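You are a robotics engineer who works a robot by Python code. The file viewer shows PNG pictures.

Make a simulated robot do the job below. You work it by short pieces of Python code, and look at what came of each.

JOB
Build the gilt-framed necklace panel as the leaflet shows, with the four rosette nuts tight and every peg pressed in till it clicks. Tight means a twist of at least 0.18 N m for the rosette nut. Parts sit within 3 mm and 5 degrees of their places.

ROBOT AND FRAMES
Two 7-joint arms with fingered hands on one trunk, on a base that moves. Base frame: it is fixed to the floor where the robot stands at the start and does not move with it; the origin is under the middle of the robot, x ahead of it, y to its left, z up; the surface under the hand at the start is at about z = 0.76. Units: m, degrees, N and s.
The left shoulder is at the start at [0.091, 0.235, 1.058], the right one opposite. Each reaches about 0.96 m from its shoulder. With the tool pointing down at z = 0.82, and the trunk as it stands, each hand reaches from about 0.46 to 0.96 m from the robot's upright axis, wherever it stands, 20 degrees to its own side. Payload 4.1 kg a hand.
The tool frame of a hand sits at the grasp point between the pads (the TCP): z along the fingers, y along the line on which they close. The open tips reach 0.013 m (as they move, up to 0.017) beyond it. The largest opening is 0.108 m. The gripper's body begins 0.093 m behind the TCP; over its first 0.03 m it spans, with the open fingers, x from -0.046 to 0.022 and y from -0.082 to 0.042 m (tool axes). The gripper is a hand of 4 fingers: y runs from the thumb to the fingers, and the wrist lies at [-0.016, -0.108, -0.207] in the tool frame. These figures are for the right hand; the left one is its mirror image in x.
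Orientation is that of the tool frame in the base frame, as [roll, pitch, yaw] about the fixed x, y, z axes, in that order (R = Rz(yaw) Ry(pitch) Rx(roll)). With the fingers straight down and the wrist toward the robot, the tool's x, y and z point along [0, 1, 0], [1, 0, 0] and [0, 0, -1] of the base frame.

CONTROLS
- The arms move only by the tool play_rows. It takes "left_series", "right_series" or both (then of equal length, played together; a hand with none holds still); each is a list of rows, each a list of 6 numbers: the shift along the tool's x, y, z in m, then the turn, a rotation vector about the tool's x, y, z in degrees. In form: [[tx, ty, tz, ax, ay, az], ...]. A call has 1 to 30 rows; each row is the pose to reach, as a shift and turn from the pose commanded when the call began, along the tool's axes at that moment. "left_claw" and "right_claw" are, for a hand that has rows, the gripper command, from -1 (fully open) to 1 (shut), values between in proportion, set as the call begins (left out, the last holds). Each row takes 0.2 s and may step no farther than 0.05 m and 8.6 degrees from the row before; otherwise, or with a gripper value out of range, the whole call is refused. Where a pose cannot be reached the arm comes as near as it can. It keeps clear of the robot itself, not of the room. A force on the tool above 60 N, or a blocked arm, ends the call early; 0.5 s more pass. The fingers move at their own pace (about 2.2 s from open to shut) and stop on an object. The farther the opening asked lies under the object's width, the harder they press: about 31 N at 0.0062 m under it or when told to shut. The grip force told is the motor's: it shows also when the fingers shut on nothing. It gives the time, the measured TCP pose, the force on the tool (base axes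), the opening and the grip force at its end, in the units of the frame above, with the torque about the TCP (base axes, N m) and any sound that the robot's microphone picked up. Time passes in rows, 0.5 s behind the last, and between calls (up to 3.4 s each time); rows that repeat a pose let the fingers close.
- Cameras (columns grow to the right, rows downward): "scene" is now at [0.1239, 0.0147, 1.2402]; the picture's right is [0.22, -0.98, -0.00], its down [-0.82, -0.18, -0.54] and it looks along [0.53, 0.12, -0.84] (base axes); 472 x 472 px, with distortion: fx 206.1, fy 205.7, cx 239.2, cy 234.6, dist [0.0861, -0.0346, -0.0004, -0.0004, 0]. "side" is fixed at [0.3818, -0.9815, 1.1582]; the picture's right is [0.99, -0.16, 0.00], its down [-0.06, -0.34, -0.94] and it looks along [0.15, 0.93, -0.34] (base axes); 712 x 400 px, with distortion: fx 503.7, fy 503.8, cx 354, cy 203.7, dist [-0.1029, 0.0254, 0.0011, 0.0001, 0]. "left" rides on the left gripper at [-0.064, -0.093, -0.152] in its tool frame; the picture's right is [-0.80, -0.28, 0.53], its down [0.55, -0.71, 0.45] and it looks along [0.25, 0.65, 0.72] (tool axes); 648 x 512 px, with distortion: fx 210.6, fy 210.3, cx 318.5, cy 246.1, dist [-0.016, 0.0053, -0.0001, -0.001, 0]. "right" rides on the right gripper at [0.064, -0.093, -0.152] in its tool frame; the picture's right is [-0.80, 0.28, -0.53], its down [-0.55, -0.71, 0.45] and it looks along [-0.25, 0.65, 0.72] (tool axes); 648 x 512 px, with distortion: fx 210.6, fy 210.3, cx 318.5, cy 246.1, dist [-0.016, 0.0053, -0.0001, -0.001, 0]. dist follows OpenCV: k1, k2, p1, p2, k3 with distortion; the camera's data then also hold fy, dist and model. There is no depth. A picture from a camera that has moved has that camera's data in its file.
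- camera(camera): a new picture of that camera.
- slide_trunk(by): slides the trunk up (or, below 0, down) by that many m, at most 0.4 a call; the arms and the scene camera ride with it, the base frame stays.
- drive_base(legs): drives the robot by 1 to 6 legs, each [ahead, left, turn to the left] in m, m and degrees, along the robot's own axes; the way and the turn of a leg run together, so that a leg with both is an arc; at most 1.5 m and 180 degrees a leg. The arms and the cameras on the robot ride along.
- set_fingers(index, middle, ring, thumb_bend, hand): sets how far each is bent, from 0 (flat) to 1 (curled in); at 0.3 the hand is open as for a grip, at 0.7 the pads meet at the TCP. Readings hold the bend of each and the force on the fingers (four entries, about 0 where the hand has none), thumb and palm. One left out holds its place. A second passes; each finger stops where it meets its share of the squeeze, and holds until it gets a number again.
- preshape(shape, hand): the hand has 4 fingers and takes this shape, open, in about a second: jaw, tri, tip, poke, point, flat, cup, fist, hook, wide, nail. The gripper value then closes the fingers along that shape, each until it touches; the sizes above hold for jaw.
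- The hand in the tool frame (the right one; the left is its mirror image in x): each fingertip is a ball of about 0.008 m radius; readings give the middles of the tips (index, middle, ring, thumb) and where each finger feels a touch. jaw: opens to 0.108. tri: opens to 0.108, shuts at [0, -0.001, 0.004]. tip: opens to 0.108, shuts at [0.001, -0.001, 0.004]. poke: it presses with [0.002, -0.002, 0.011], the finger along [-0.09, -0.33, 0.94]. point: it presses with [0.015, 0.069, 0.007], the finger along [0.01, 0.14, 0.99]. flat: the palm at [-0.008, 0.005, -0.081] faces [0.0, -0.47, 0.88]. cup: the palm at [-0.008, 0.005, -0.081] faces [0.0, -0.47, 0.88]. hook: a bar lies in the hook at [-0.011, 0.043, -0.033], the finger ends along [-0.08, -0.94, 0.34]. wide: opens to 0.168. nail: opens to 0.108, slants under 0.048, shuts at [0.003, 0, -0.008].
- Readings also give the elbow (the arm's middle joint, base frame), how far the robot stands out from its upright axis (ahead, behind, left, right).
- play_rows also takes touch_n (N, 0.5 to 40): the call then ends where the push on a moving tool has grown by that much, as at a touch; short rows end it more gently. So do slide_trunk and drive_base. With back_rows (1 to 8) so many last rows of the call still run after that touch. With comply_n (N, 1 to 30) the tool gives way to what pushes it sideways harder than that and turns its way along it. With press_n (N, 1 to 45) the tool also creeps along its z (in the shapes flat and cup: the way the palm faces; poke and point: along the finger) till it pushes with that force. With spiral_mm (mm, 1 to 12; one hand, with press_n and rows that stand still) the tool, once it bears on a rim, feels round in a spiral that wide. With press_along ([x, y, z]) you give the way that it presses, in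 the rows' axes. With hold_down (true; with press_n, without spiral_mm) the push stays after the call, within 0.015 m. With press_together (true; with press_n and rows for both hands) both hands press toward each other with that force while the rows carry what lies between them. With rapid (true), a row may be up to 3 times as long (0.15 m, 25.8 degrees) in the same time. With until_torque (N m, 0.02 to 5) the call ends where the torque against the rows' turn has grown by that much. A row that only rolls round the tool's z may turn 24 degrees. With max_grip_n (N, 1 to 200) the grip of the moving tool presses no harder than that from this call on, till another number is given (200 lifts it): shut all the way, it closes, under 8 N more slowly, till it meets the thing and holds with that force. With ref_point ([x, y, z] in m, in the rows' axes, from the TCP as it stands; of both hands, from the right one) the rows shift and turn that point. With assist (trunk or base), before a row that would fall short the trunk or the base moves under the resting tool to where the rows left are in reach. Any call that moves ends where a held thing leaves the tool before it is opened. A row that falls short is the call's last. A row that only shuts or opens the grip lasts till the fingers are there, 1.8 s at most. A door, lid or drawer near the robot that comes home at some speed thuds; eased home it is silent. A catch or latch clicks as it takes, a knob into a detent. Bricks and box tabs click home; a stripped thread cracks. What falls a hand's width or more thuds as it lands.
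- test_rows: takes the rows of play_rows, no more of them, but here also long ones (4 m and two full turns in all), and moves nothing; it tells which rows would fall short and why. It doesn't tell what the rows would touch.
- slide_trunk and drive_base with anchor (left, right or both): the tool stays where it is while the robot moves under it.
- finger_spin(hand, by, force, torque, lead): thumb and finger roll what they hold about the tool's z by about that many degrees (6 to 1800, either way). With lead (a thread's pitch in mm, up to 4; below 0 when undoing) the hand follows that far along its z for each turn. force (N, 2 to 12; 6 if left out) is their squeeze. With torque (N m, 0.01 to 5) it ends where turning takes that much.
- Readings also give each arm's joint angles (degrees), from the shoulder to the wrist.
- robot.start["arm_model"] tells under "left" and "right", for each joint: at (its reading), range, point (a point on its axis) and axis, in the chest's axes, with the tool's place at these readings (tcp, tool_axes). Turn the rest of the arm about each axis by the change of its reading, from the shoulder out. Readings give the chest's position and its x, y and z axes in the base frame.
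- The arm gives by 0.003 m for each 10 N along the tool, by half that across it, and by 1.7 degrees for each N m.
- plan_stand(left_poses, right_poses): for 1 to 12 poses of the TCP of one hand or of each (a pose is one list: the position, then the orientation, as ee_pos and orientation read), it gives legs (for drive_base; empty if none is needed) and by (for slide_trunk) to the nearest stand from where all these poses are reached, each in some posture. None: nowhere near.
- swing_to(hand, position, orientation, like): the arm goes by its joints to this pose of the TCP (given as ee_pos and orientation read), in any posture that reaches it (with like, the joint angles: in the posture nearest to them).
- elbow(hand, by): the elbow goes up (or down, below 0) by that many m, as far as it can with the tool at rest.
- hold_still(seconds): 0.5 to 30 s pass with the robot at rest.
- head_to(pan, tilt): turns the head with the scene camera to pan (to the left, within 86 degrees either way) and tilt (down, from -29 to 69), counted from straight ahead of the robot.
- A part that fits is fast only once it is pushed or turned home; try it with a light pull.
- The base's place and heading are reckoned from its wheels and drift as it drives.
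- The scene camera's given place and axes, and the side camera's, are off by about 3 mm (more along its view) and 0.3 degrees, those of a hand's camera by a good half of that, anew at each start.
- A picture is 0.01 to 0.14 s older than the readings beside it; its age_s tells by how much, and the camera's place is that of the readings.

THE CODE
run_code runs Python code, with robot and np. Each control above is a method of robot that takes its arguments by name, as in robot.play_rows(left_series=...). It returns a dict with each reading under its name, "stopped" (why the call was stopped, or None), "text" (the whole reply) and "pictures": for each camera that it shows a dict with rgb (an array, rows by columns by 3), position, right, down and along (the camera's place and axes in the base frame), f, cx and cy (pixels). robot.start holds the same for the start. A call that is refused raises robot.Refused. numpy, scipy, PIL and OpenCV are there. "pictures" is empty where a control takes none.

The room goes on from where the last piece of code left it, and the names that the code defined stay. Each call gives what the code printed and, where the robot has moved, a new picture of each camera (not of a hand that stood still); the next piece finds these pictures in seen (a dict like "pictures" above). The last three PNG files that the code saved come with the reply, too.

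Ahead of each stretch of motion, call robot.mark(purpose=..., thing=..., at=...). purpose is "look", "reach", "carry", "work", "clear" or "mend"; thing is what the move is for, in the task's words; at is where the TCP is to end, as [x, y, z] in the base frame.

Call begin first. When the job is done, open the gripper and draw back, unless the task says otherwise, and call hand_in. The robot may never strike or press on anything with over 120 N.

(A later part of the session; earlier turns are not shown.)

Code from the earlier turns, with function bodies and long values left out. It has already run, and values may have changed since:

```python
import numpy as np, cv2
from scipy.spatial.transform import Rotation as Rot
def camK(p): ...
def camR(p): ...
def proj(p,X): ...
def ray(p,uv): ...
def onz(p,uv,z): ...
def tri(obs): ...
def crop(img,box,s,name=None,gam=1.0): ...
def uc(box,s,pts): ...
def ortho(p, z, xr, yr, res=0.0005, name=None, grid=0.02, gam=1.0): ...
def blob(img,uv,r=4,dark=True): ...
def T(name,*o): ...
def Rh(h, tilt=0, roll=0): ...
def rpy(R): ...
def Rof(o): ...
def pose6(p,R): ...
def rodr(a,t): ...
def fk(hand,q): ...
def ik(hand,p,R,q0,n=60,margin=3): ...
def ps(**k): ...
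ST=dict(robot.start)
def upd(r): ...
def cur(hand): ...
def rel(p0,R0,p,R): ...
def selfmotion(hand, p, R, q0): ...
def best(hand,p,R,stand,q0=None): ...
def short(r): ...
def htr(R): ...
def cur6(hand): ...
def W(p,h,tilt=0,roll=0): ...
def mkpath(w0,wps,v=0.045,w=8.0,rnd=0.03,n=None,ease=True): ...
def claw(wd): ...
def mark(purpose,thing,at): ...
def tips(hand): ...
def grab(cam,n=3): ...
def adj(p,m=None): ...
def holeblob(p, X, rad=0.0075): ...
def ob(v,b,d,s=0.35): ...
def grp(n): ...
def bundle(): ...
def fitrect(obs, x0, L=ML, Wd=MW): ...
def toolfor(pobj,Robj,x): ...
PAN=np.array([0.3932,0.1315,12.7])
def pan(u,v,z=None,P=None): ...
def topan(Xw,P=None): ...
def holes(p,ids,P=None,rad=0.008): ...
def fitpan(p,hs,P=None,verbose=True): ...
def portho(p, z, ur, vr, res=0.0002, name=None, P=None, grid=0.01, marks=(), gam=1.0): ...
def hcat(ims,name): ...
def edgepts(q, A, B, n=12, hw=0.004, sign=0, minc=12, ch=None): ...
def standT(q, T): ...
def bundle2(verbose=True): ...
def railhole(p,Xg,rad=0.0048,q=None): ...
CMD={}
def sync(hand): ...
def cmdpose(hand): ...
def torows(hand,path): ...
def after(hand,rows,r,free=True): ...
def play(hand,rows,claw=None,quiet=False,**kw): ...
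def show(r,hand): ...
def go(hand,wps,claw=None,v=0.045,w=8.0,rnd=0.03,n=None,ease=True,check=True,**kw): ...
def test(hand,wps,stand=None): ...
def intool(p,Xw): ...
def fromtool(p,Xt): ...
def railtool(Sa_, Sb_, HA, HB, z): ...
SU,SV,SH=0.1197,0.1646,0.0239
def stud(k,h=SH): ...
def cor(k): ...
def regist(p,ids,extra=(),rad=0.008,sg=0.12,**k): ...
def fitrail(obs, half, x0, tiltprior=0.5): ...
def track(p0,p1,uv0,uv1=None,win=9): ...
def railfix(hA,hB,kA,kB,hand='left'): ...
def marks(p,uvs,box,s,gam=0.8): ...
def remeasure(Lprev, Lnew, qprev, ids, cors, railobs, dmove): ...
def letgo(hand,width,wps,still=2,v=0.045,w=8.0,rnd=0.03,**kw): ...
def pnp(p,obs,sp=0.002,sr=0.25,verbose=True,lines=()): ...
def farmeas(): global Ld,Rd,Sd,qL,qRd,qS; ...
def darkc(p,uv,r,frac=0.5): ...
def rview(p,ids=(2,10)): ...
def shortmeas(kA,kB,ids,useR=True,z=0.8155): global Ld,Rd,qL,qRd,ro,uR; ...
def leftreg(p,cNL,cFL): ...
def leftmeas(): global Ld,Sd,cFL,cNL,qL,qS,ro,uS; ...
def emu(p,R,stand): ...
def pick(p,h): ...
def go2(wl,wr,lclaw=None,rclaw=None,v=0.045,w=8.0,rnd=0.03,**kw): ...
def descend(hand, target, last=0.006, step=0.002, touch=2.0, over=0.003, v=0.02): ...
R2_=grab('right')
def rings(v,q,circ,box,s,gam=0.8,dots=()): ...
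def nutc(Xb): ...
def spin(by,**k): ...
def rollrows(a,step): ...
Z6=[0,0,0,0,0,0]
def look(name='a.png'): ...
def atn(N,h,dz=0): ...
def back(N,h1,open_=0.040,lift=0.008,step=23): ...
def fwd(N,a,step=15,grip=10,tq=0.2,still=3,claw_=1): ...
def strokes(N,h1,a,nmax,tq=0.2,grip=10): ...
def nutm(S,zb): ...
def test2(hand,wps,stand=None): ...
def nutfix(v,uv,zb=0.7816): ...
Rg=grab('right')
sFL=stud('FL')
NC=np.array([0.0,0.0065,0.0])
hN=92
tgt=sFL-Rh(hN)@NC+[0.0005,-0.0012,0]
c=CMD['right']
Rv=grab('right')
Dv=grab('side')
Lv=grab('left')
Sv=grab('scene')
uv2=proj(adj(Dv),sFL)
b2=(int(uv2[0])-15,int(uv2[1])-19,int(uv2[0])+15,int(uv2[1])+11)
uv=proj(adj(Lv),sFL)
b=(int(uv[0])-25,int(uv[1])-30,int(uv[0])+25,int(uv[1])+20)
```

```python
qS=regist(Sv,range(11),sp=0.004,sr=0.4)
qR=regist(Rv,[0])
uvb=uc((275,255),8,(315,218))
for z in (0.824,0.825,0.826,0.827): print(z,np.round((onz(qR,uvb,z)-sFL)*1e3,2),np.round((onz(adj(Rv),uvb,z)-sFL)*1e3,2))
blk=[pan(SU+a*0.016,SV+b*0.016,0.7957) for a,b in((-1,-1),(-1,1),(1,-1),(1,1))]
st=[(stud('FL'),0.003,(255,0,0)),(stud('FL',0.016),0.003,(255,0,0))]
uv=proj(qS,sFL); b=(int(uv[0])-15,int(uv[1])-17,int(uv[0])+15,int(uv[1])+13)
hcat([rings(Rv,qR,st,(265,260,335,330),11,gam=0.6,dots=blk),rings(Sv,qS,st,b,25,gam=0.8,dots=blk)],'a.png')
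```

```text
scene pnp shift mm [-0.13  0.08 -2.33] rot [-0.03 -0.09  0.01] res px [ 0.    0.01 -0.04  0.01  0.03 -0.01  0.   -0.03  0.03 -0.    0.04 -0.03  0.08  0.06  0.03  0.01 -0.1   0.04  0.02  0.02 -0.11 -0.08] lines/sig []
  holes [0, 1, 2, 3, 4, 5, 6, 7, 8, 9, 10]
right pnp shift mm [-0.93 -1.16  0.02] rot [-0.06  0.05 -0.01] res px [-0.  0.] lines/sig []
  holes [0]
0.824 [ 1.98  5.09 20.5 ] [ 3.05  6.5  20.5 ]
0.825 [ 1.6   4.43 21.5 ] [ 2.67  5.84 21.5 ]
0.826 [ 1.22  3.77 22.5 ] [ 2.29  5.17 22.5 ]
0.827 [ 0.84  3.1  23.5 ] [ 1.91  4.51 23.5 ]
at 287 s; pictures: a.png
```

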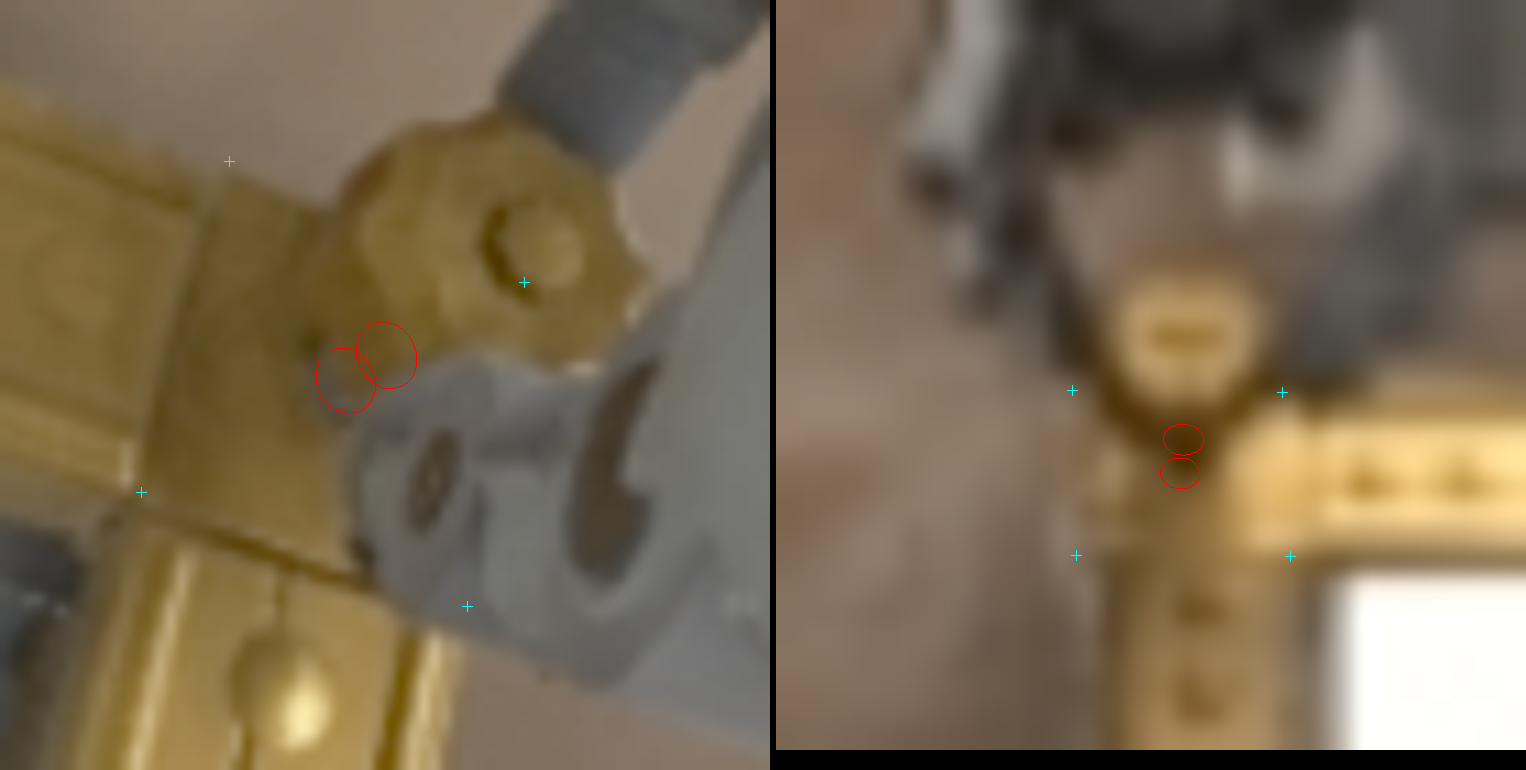

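```python
def nutT(v,cx,cy,zb):
    B=fromtool(v,[cx,cy,zb]); return [(B+[0,0,0.012],0.0115,(0,255,255)),(B+[0,0,0.009],0.0145,(0,255,0)),(B,0.0145,(255,0,255)),(B+[0,0,0.0135],0.0042,(255,255,0))]
hcat([rings(R2_,adj(R2_),nutT(R2_,0,0.0007,0.0135),(283,262,333,312),14,gam=0.6),rings(Rv,adj(Rv),nutT(Rv,0,0.0058,0.0125),(283,257,333,307),14,gam=0.6)],'a.png')
for v in (R2_,Rv):
    print([np.round(intool(v,onz(adj(v),np.array(p),v['tcp'][2]))*1e3,1) for p in [(312.6,287.1),(313.6,290.3),(313.9,281.8)]], np.round(intool(v,adj(v)['position'])*1e3,1))
```

```text
[array([-0.8,  2.6, -0. ]), array([-2.7,  0.4, -0. ]), array([-0.2,  8. , -0. ])] [  61.4  -91.1 -153.7]
[array([-0.7,  4.7,  0. ]), array([-2.6,  2.5,  0. ]), array([-0.1, 10.1,  0. ])] [  61.   -89.1 -153.6]
at 287 s; pictures: a.png
```

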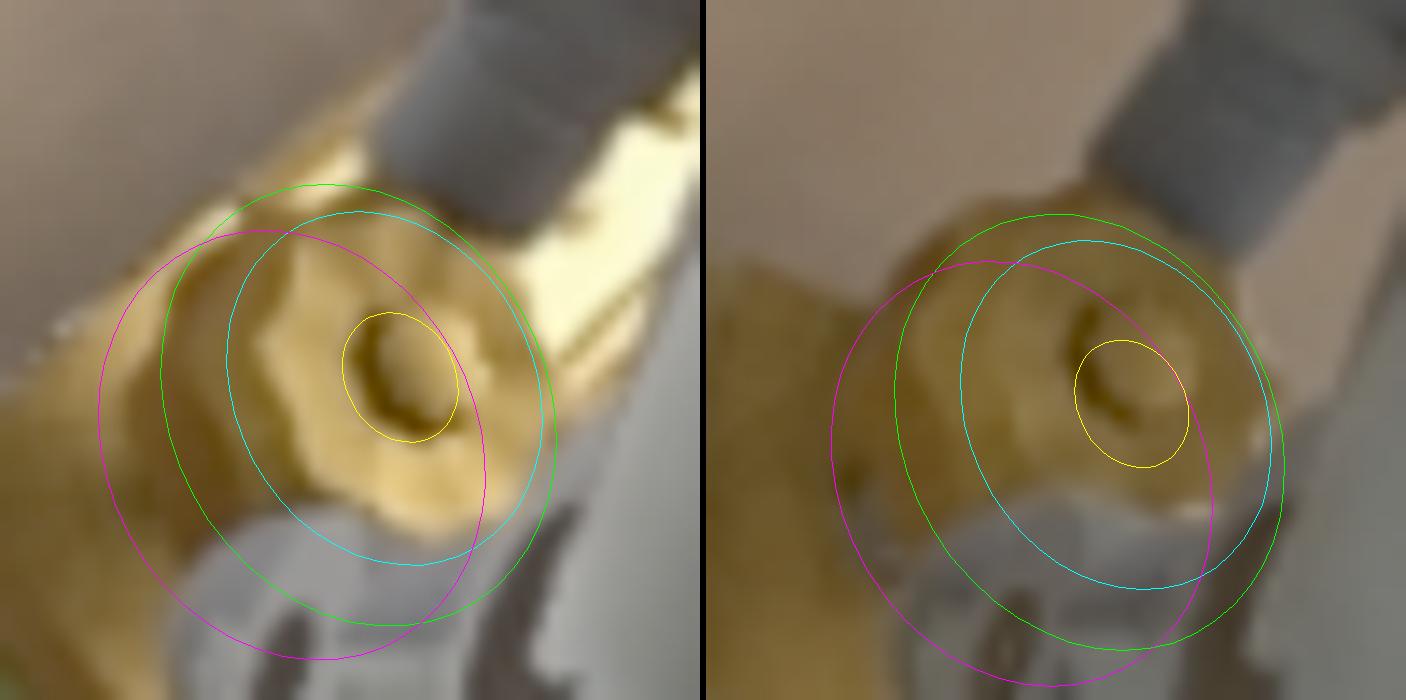

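```python
c=CMD['right'].copy(); z0=cur6('right')[2]; t=c+[-0.0008,-0.0026,0,0,0,0]
rows=torows('right',[t+[0,0,-z,0,0,0] for z in (0.003,0.006,0.008,0.009,0.009,0.009,0.009,0.009)])
r=play('right',rows[:3]); 
r=play('right',[Z6]*5,press_n=3)
print('sank',z0-cur6('right')[2],ST['right_fingertips'],ST['right_finger forces'])
Rv=grab('right'); Dv=grab('side'); Sv=grab('scene')
hcat([crop(Rv['rgb'],(275,255,345,325),8,gam=0.7),crop(Dv['rgb'],b2,18),crop(Sv['rgb'],b,18)],'a.png')
```

```text
t=287.8 right pose [ 0.4797  0.3112  0.8187 91.7002 -0.2    -0.1   ] err mm [0.6 3.1 1.7] F [0.5, 0.6, -0.3] T [0.0, 0.0, -0.01] w 0.0242 grip 8.0 stopped: None
    {'right_touch': [[0.0012, 0.02, 0.004], None, None, [-0.0004, -0.0066, 0.0028]]}
t=289.3 right pose [ 0.4809  0.3116  0.8134 91.7002 -0.2    -0.1   ] err mm [0. 0. 0.] F [1.1, -0.3, -1.3] T [-0.03, 0.01, -0.01] w 0.0243 grip 8.0 stopped: None
    {'right_mean force': [0.35, 0.0, -0.5], 'right_touch': [[0.0012, 0.0184, 0.0037], None, None, [-0.0002, -0.007, 0.0031]]}
sank 0.012900000000000023 [[0.0006, 0.0247, 0.0044], [-0.0092, -0.0028, -0.0641], [-0.0275, -0.005, -0.0714], [-0.0005, -0.0131, 0.0041]] [6.3, 0.0, 0.1, 0.1, 6.6, 0.0]
at 289 s; pictures: scene, right, side, a.png
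```

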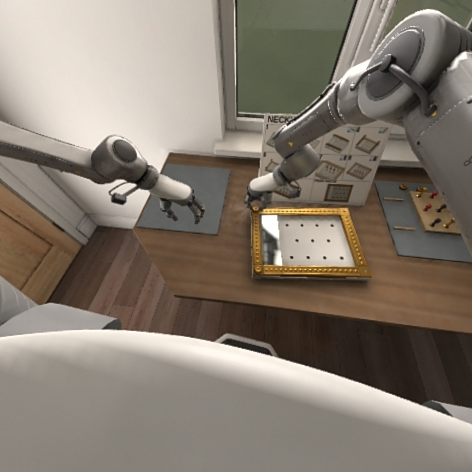

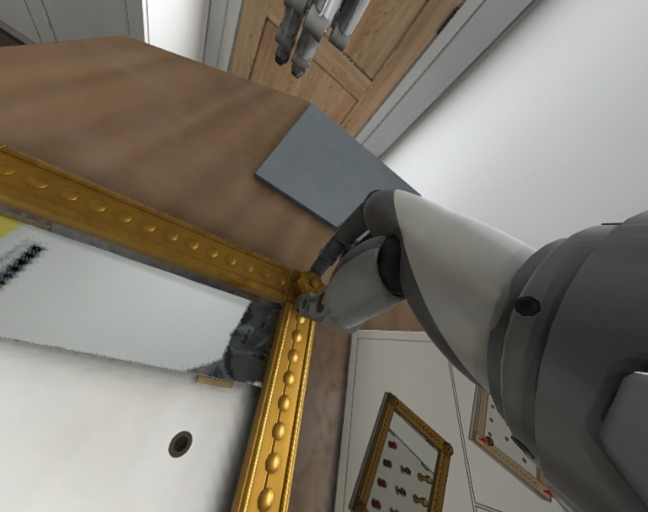

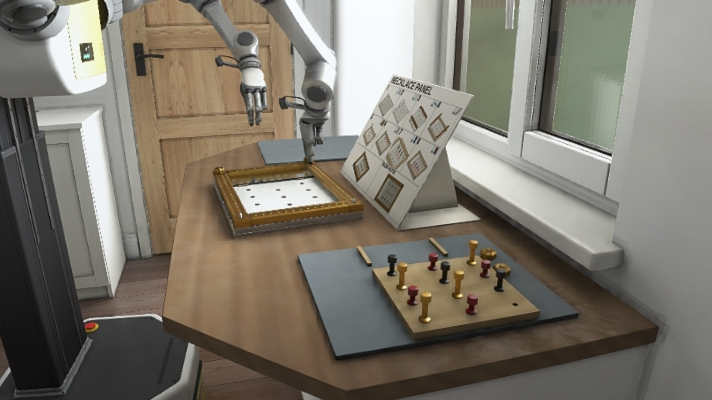

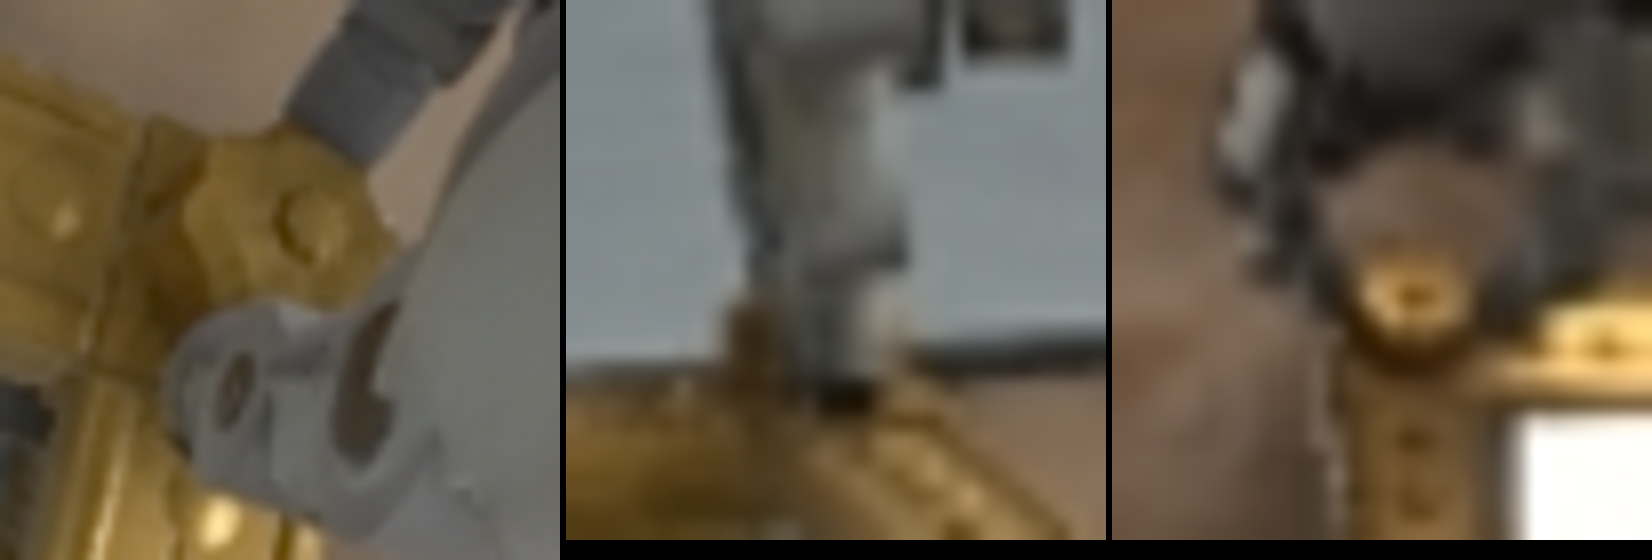

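```python
def rollabout(a,step,cy,still=0):
    n=int(np.ceil(a/step)); rows=[Z6]*still; cc=np.array([0,cy,0])
    for i in range(n):
        t=a*(i+1)/n; d=cc-Rot.from_euler('z',t,degrees=True).apply(cc); rows.append([d[0],d[1],0,0,0,t])
    return rows
rows=rollabout(180,12,0.0058,still=3)
print(robot.test_rows(right_series=[[float(x) for x in r_] for r_ in rows])['text'][:300])
```

```text
every row is in reach
right fingertips at the last pose, as now bent (base frame): [[0.481, 0.299, 0.809], [0.47, 0.324, 0.877], [0.452, 0.327, 0.884], [0.479, 0.336, 0.81]]
at 289 s; pictures: scene, side
```

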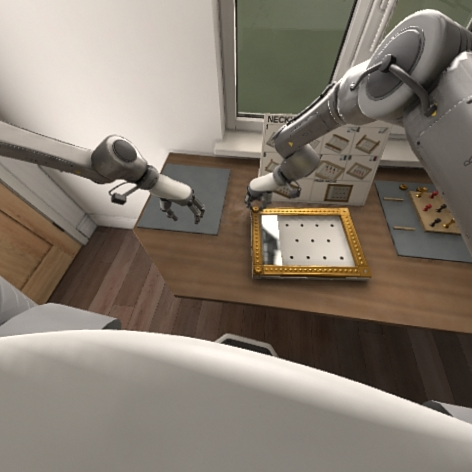

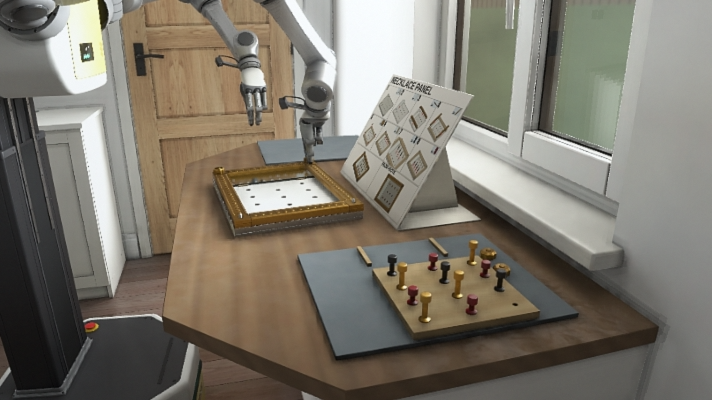

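```python
mark('work','rosette nut',[0.480,0.317,0.809])
try: r=play('right',rows,press_n=2.5,until_torque=0.12)
except robot.Refused as e:
    print('refused',e); r=play('right',rollabout(180,8.5,0.0058,still=3),press_n=2.5,until_torque=0.12)
print(ST['right_fingertips'],ST['right_finger forces'],ST['right_joint angles'])
Rv=grab('right'); Dv=grab('side'); Sv=grab('scene')
hcat([crop(Rv['rgb'],(275,255,345,325),8,gam=0.7),crop(Dv['rgb'],b2,18),crop(Sv['rgb'],b,18)],'a.png')
```

```text
t=293.4 right pose [  0.4789   0.3233   0.8108 -88.3003   0.1     -0.4   ] err mm [0. 0. 0.] F [-2.6, 0.4, 2.1] T [-0.02, 0.03, -0.01] w 0.0256 grip 7.7 stopped: None
    {'right_touch': [[0.001, 0.0188, 0.0038], None, None, [0.0009, -0.0066, 0.0028]]}
[[0.0006, 0.0247, 0.0044], [-0.0092, -0.0028, -0.0641], [-0.0275, -0.005, -0.0714], [-0.0005, -0.0131, 0.0041]] [6.4, 0.0, 0.1, 0.0, 6.7, 0.1] [87.9, -5.4, -104.9, 30.9, -91.5, 96.3, -38.8]
at 293 s; pictures: scene, right, side, a.png
```

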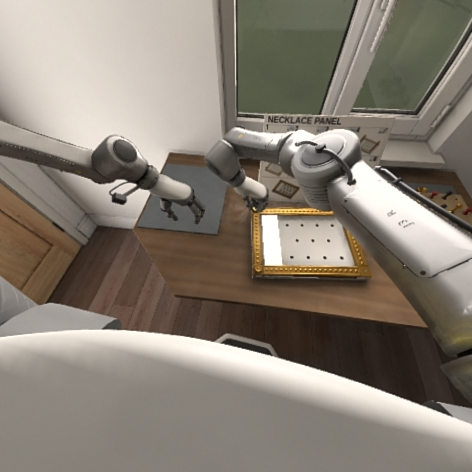

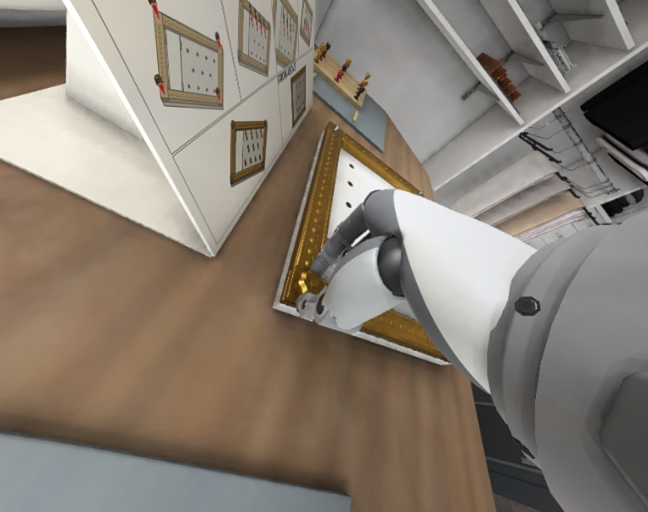

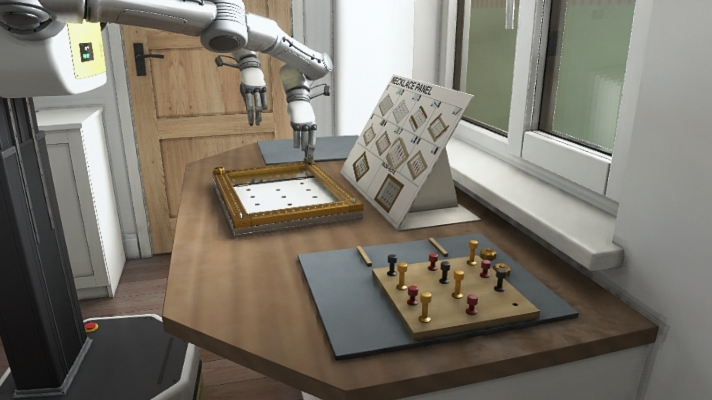

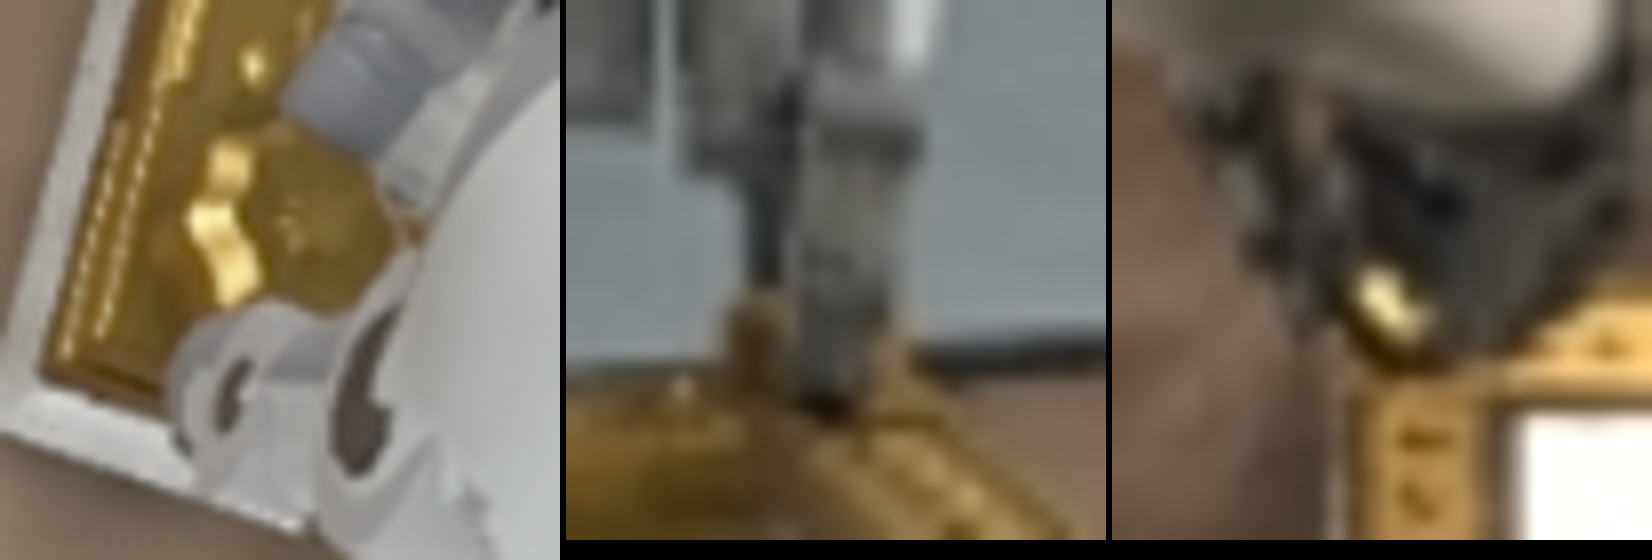

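```python
def strokes(N,h1,a,nmax,tq=0.12,grip=16,zr=0.8107,step=15):
    for k in range(nmax):
        r=back(N,h1)
        F=np.array(ST['right_contact_force'])
        if r['stopped'] or np.linalg.norm(F[:2])>2.5 or F[2]>3.5 or any(t is not None for t in r.get('right_touch',[])): print('back: contact'); return 'back'
        N[2]+=np.clip(0.5*(zr-cur6('right')[2]),-0.001,0.001)
        r=fwd(N,a,tq=tq,grip=grip,step=step)
        if r['stopped']: return 'stop'
        if not 0.0150<ST['right_width']<0.028: print('bad width'); return 'width'
        F=np.array(ST['right_contact_force'])
        if np.linalg.norm(F[:2])>10: print('side force'); return 'force'
        N[:2]+=np.clip(F[:2]*0.0001,-0.001,0.001)
        if ST['right_wrist_torque'][2]>0.09: return 'torque'
    return 'free'
def back(N,h1,open_=0.040,lift=0.008,step=23):
    c=CMD['right'].copy(); h0=c[3]; a=(h1-h0)%360; n=int(np.ceil((a-8)/step))
    m=lambda h,dz:W([N[0],N[1],N[2]+dz],h)
    mid=(c+m(h0,lift*0.8))/2
    path=[c,mid,m(h0,lift)]+[m(h0+(a-8)*(i+1)/n,lift) for i in range(n)]+[atn(N,h1,lift*0.45),atn(N,h1)]
    rows=torows('right',path)
    return play('right',rows,claw(open_))
N=np.array([0.4795,0.3175,0.8112])
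r=back(N,91.7)
Rv,Dv=look(); print(ST['right_joint angles'])
```

```text
t=297.5 right pose [ 0.4793  0.3176  0.8104 91.8983  0.4    -0.5   ] err mm [-0.2 -1.4 -0.8] F [0.5, 0.3, 0.0] T [-0.01, 0.04, -0.01] w 0.0423 grip 0.2 stopped: None
[105.7, 7.3, -142.7, 63.7, -144.9, -33.3, -104.8]
at 298 s; pictures: scene, right, side, a.png
```

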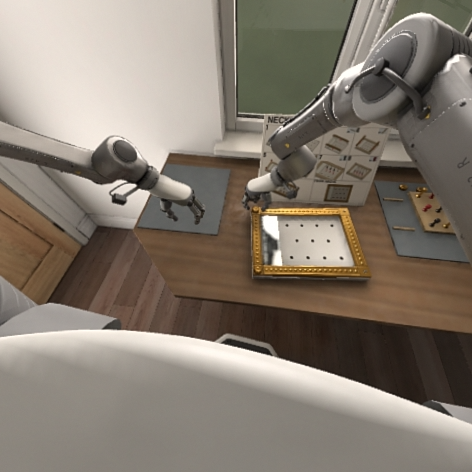

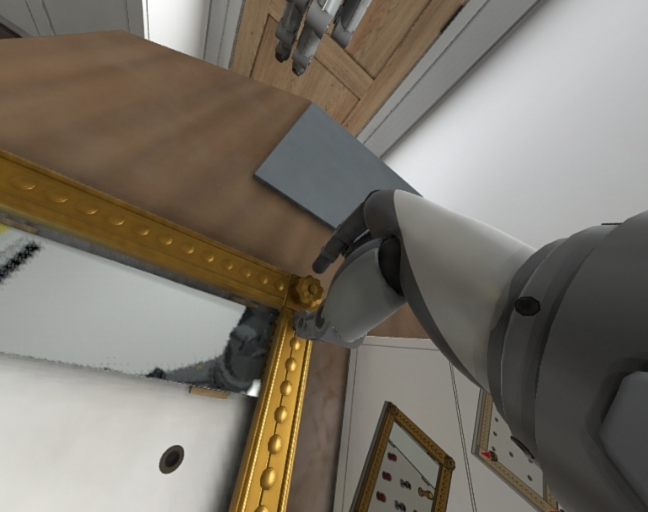

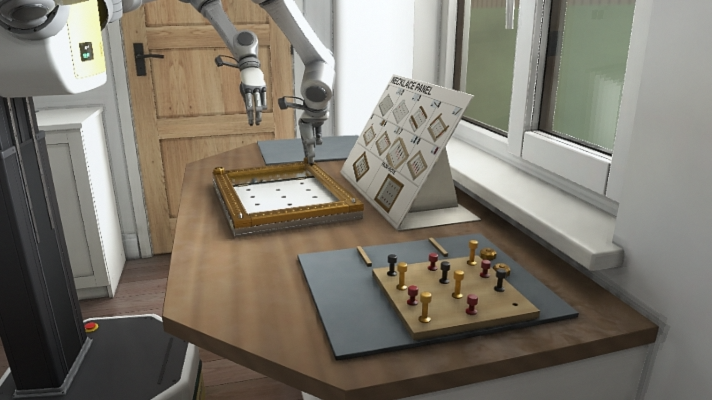

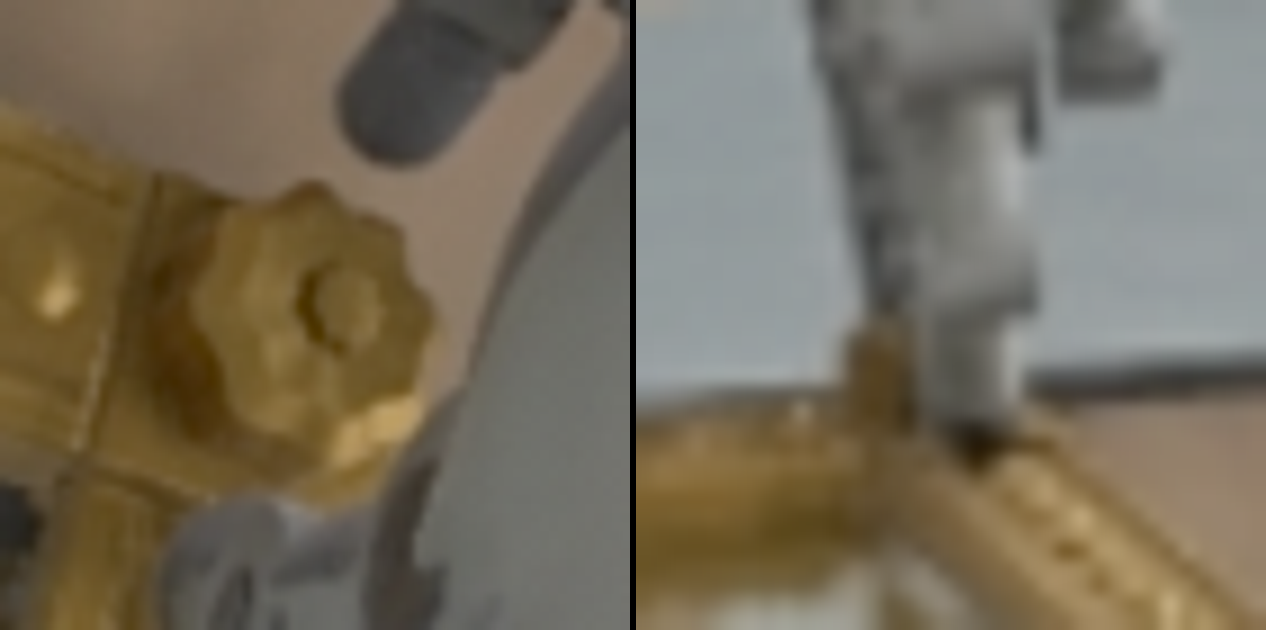

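```python
N[0]-=0.0006; N[1]+=0.0004
r=fwd(N,180,tq=0.12,grip=14)
F=np.array(ST['right_contact_force'])
if not r['stopped'] and 0.015<ST['right_width']<0.028 and np.linalg.norm(F[:2])<10:
    N[:2]+=np.clip(F[:2]*0.0001,-0.001,0.001)
    print(strokes(N,91.7,180,2,grip=14),N)
Rv,Dv=look()
```

```text
t=302.2 right pose [  0.4796   0.3154   0.8109 -88.0003  -0.2      0.2   ] err mm [ 0.7 -1.  -0.3] F [-2.0, -0.2, 0.0] T [-0.01, 0.02, 0.03] w 0.0217 grip 13.9 stopped: None
    {'right_touch': [[-0.0004, 0.012, 0.0045], None, None, [0.0003, -0.0136, 0.003]]}
    tips [-0.0007, 0.0182, 0.004] [-0.0011, -0.0206, 0.003] [11.7, 0.0, 0.0, 0.0, 11.7, 0.0]
t=306.9 right pose [ 0.478   0.3188  0.81   91.9996  0.1    -0.5   ] err mm [-0.7 -0.6 -1.2] F [-0.1, 0.0, 0.0] T [0.01, 0.03, -0.01] w 0.0412 grip 0.1 stopped: None
t=311.4 right pose [  0.4791   0.3156   0.8104 -88.5001  -0.1      0.1   ] err mm [ 0.4 -0.8 -1.1] F [1.9, 0.7, 0.4] T [0.0, 0.0, -0.03] w 0.0219 grip 13.8 stopped: None
    {'right_touch': [[-0.0004, 0.0123, 0.0041], None, None, [0.0001, -0.014, 0.003]]}
    tips [-0.0002, 0.0154, 0.0038] [-0.001, -0.0198, 0.0022] [12.9, 0.0, 0.0, 0.0, 12.9, 0.0]
t=316.0 right pose [ 0.48    0.3181  0.8105 91.9997  0.1    -0.4   ] err mm [ 1.2 -1.3 -1. ] F [-0.7, 0.0, -0.3] T [0.01, 0.0, 0.0] w 0.0409 grip 0.1 stopped: None
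t=320.5 right pose [  0.4786   0.3159   0.8098 -88.4008  -0.3      0.3   ] err mm [-0.3 -0.6 -1.9] F [-1.7, -2.2, -0.9] T [-0.07, -0.04, 0.03] w 0.0203 grip 13.5 stopped: None
    {'right_touch': [[0.0013, 0.0124, 0.0049], None, None, [0.0005, -0.0133, 0.0026]]}
    tips [0.0007, 0.0163, 0.0053] [-0.0006, -0.0203, 0.0021] [12.7, 0.1, 0.0, 0.0, 12.2, 0.0]
free [0.4787 0.3177 0.8116]
at 321 s; pictures: scene, right, side, a.png
```

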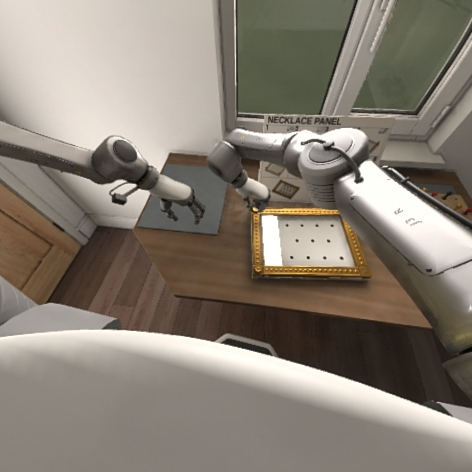

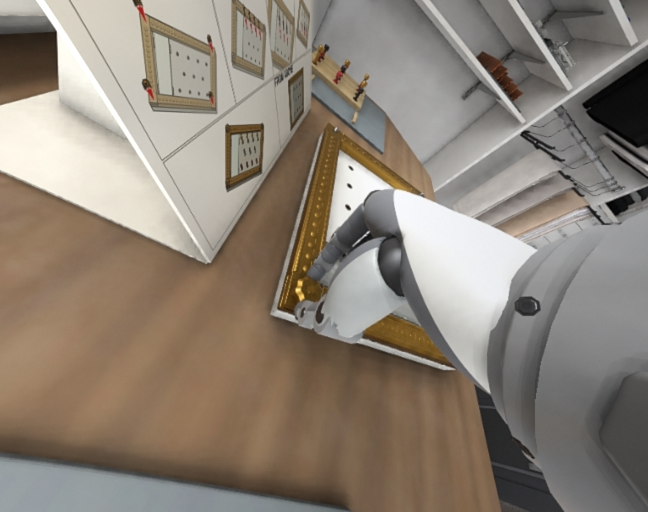

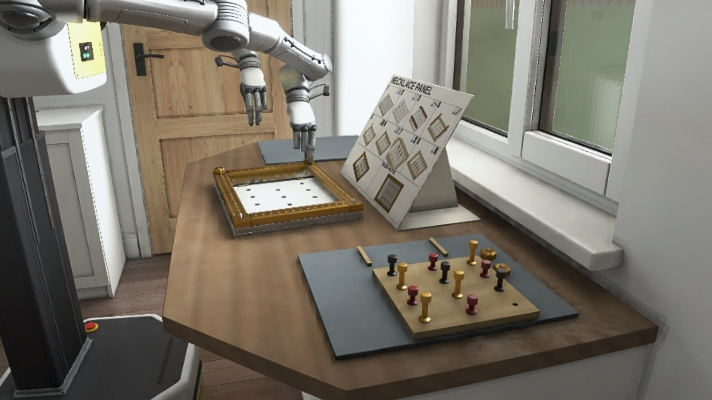

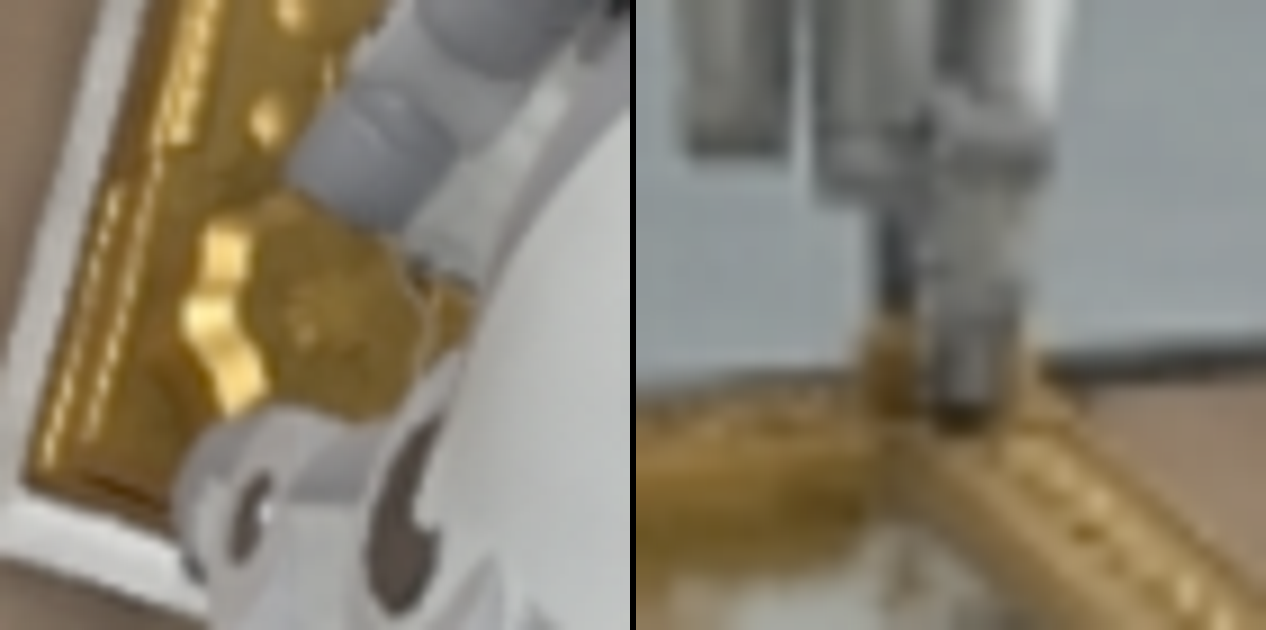

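```python
print(strokes(N,91.7,180,4,grip=16,tq=0.12,zr=0.8103),N)
Rv,Dv=look()
```

```text
t=325.1 right pose [ 0.4799  0.3177  0.8118 91.7987  0.3    -0.5   ] err mm [ 1.2 -1.5  0.1] F [-1.3, 0.4, -0.3] T [0.05, 0.01, 0.03] w 0.0392 grip 0.0 stopped: None
t=329.4 right pose [  0.4796   0.3143   0.8093 -88.1003  -0.1      0.3   ] err mm [ 0.8 -1.9 -1.6] F [-2.0, -0.7, 1.6] T [0.0, -0.04, 0.02] w 0.0194 grip 15.7 stopped: None
    {'right_touch': [[0.0006, 0.011, 0.006], None, None, [0.0003, -0.0148, 0.0028]]}
    tips [0.0019, 0.0158, 0.0048] [-0.0013, -0.02, 0.0032] [15.9, 0.0, 0.0, 0.0, 15.1, 0.0]
t=333.8 right pose [ 0.4792  0.3179  0.81   91.7979  0.4    -0.6   ] err mm [ 0.7 -1.3 -0.9] F [-0.8, 0.3, 0.0] T [0.0, -0.02, 0.01] w 0.0399 grip 0.1 stopped: None
t=338.5 right pose [  0.4803   0.3157   0.8099 -88.3     -0.       0.2   ] err mm [ 1.7 -0.5 -1.1] F [0.8, 1.1, 0.9] T [0.0, 0.0, 0.06] w 0.0219 grip 15.8 stopped: None
    {'right_touch': [[-0.0003, 0.0122, 0.0039], None, None, [-0.0003, -0.0138, 0.003]]}
    tips [0.0016, 0.0158, 0.0036] [-0.0011, -0.0199, 0.003] [14.8, 0.0, 0.0, 0.0, 15.6, 0.1]
t=343.1 right pose [ 0.4797  0.3186  0.8091 91.7979  0.4    -0.6   ] err mm [ 1.1 -0.7 -1.9] F [0.1, 0.7, -0.2] T [0.05, -0.02, -0.03] w 0.0415 grip 0.1 stopped: None
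t=347.8 right pose [  0.479    0.3168   0.8091 -88.0007  -0.2      0.4   ] err mm [ 0.4  0.5 -2.5] F [-1.4, 0.9, 0.4] T [-0.03, 0.02, 0.09] w 0.0225 grip 15.8 stopped: None
    {'right_touch': [[-0.0006, 0.0121, 0.0044], None, None, [-0.0005, -0.0133, 0.0027]]}
    tips [0.0007, 0.0169, 0.0037] [-0.0011, -0.02, 0.0031] [13.5, 0.0, 0.0, 0.0, 14.3, 0.0]
t=352.3 right pose [ 0.4787  0.3183  0.8105 91.9998  0.1    -0.2   ] err mm [ 0.3 -1.1 -1.1] F [-0.3, 0.4, 0.7] T [0.02, 0.03, 0.0] w 0.0408 grip 0.0 stopped: None
t=356.3 right pose [ 0.4786  0.321   0.8148 -0.8996  0.1     0.5   ] err mm [0. 0. 0.] F [1.2, 8.5, 0.4] T [0.09, 0.01, 0.07] w 0.0 grip 0.0 stopped: stopped in row 11 (right hand): the held thing left the tool; the commanded pose is now the measured one
    {'right_touch': [[-0.0042, 0.0077, 0.0061], None, None, None]}
    tips [0.0024, 0.0058, 0.005] [0.001, -0.0098, 0.0028] [7.6, 0.0, 0.0, 0.0, 0.0, 0.0]
stop [0.4785 0.3179 0.8115]
at 356 s; pictures: scene, right, side, a.png
```

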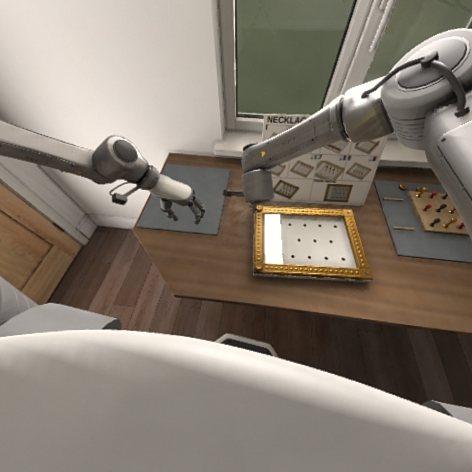

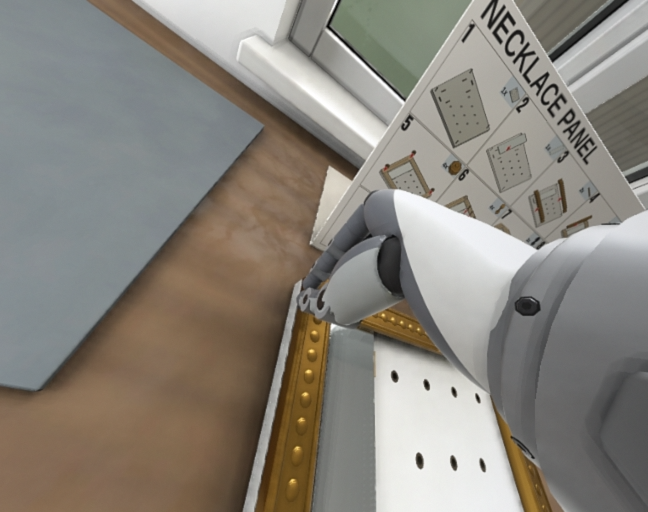

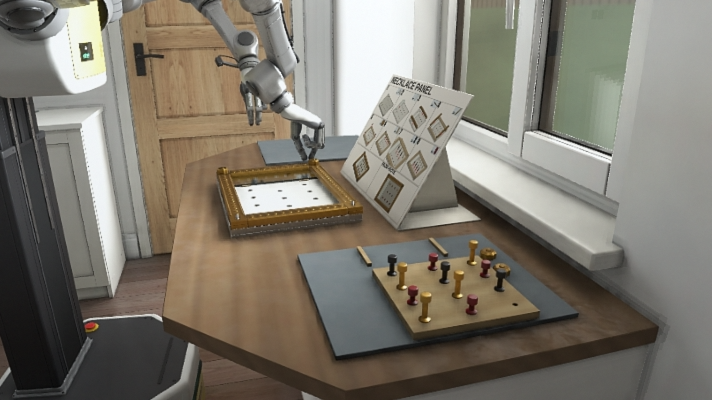

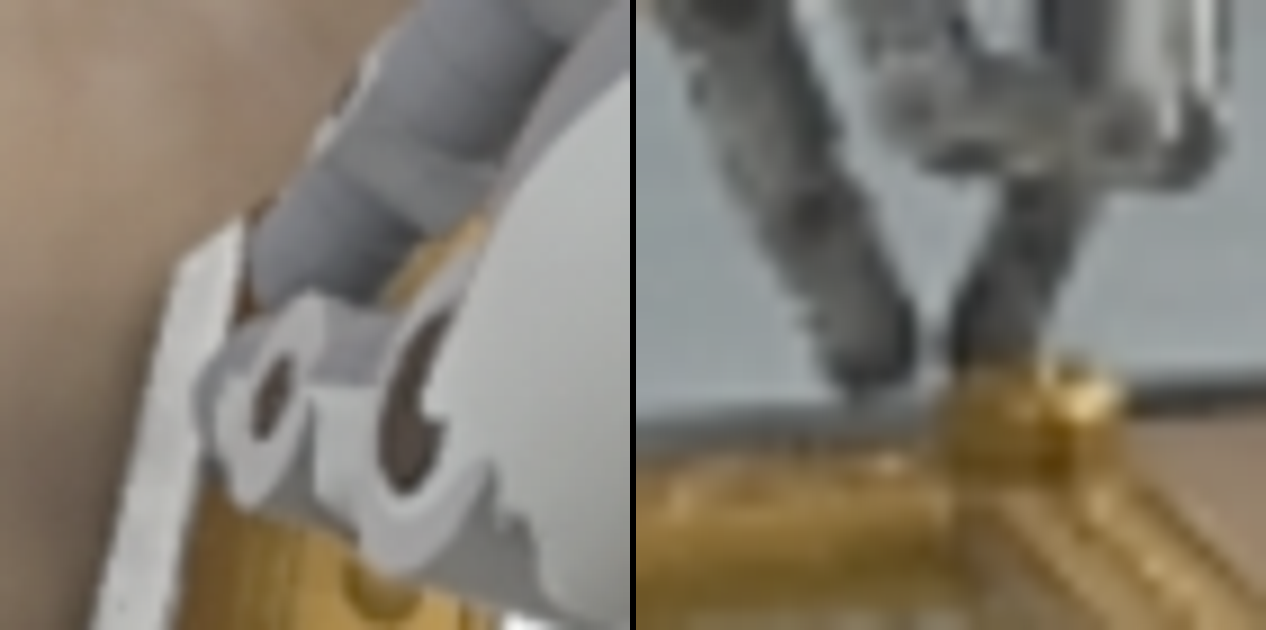

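```python
Sv=grab('scene'); Rv=grab('right'); Dv=grab('side'); Lv=grab('left')
PANp=PAN.copy()
im=ortho(adj(Sv),0.7796,(0.2,0.62),(-0.1,0.4),0.0006,grid=0.05)
hcat([im,crop(Dv['rgb'],(280,135,350,185),14,gam=0.8)],'a.png')
```

```text
at 356 s; pictures: a.png
```

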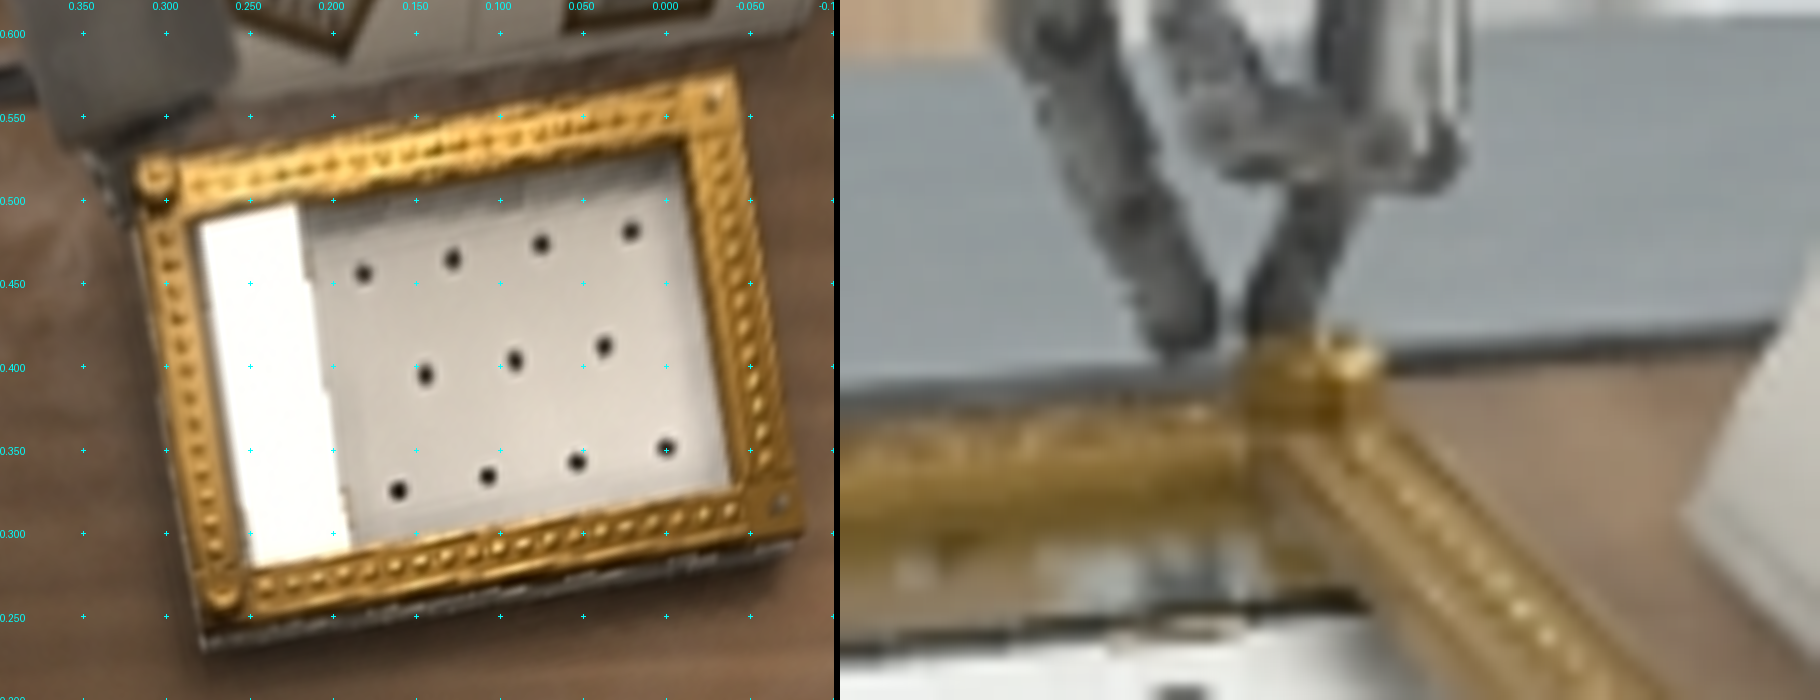

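```python
PAN[:]=[0.399,0.124,9.2]
for it in range(2): PAN[:]=fitpan(Sv,holes(Sv,range(11)))
Ps=PAN.copy()
Pr=fitpan(Rv,holes(Rv,[0,1,2,3,4,5,6])); Pl=fitpan(Lv,holes(Lv,range(11)))
print(stud('FL'),pan(SU,SV,P=Pr))
qR=regist(Rv,[0,1,2,3,4,5,6])
print(cur6('right'),CMD['right'],ST['right_joint angles'])
```

```text
scene [0.3984 0.1242 9.1532] [0, 1, 2, 3, 4, 5, 6, 7, 8, 9, 10] res mm [-0.12 -0.41 -0.14 -0.11 -0.45 -0.39  0.21  0.31 -0.01 -0.23 -0.02  0.14 -0.04  0.31  0.05 -0.39  0.08  0.04  0.29  0.29  0.13  0.45]
scene [0.3984 0.1242 9.1532] [0, 1, 2, 3, 4, 5, 6, 7, 8, 9, 10] res mm [-0.12 -0.41 -0.14 -0.12 -0.45 -0.39  0.2   0.31 -0.01 -0.23 -0.02  0.14 -0.04  0.31  0.05 -0.39  0.08  0.04  0.3   0.29  0.13  0.45]
right [0.3993 0.1222 9.3095] [0, 1, 2, 3, 4, 5, 6] res mm [-0.2  -0.69 -0.24 -0.28 -0.21  0.09 -0.23  0.45  0.34 -0.16  0.24  0.02  0.29  0.56]
left [0.4002 0.1227 9.0697] [0, 1, 2, 3, 4, 5, 6, 7, 8, 9, 10] res mm [-0.21  0.21 -0.21 -0.01 -0.33  0.05 -0.69  0.35  0.07 -0.31  0.39 -0.02 -0.37  0.4   0.82 -0.12  0.23 -0.15  0.04  0.1   0.27 -0.49]
[0.4904 0.3057 0.8035] [0.4908 0.304  0.7796]
right pnp shift mm [-0.26 -0.25 -1.72] rot [-0.02 -0.11 -0.11] res px [ 0.02  0.01  0.01  0.03  0.   -0.01  0.    0.   -0.08 -0.06  0.08  0.1  -0.02 -0.04] lines/sig []
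  holes [0, 1, 2, 3, 4, 5, 6]
[ 0.4786  0.321   0.8148 -0.8996  0.1     0.5   ] [ 0.4786  0.321   0.8148 -0.8996  0.1     0.5   ] [100.0, 13.5, -116.6, 80.0, -119.1, 50.1, -70.5]
at 356 s; pictures: none, as the robot has not moved
```

```python
PAN[:]=[0.3988,0.1235,9.2]
N=np.array([0.4900,0.3040,0.809]); mark('mend','rosette nut',N)
c=CMD['right'].copy()
p=[W([c[0],c[1]+0.003,0.822],-1),W([c[0]+0.003,c[1]-0.002,0.828],-1),W([N[0],N[1]+0.003,0.827],-1),atn(N,-1,0.012)]
r=play('right',torows('right',p),claw(0.040))
Rv,Dv=look()
```

```text
t=357.6 right pose [ 0.4925  0.3035  0.8194 -1.4997 -0.1    -0.4   ] err mm [ 1.  -0.5 -1.6] F [0.2, 0.5, 0.4] T [-0.02, 0.01, -0.04] w 0.0363 grip 0.0 stopped: None
at 358 s; pictures: scene, right, side, a.png
```

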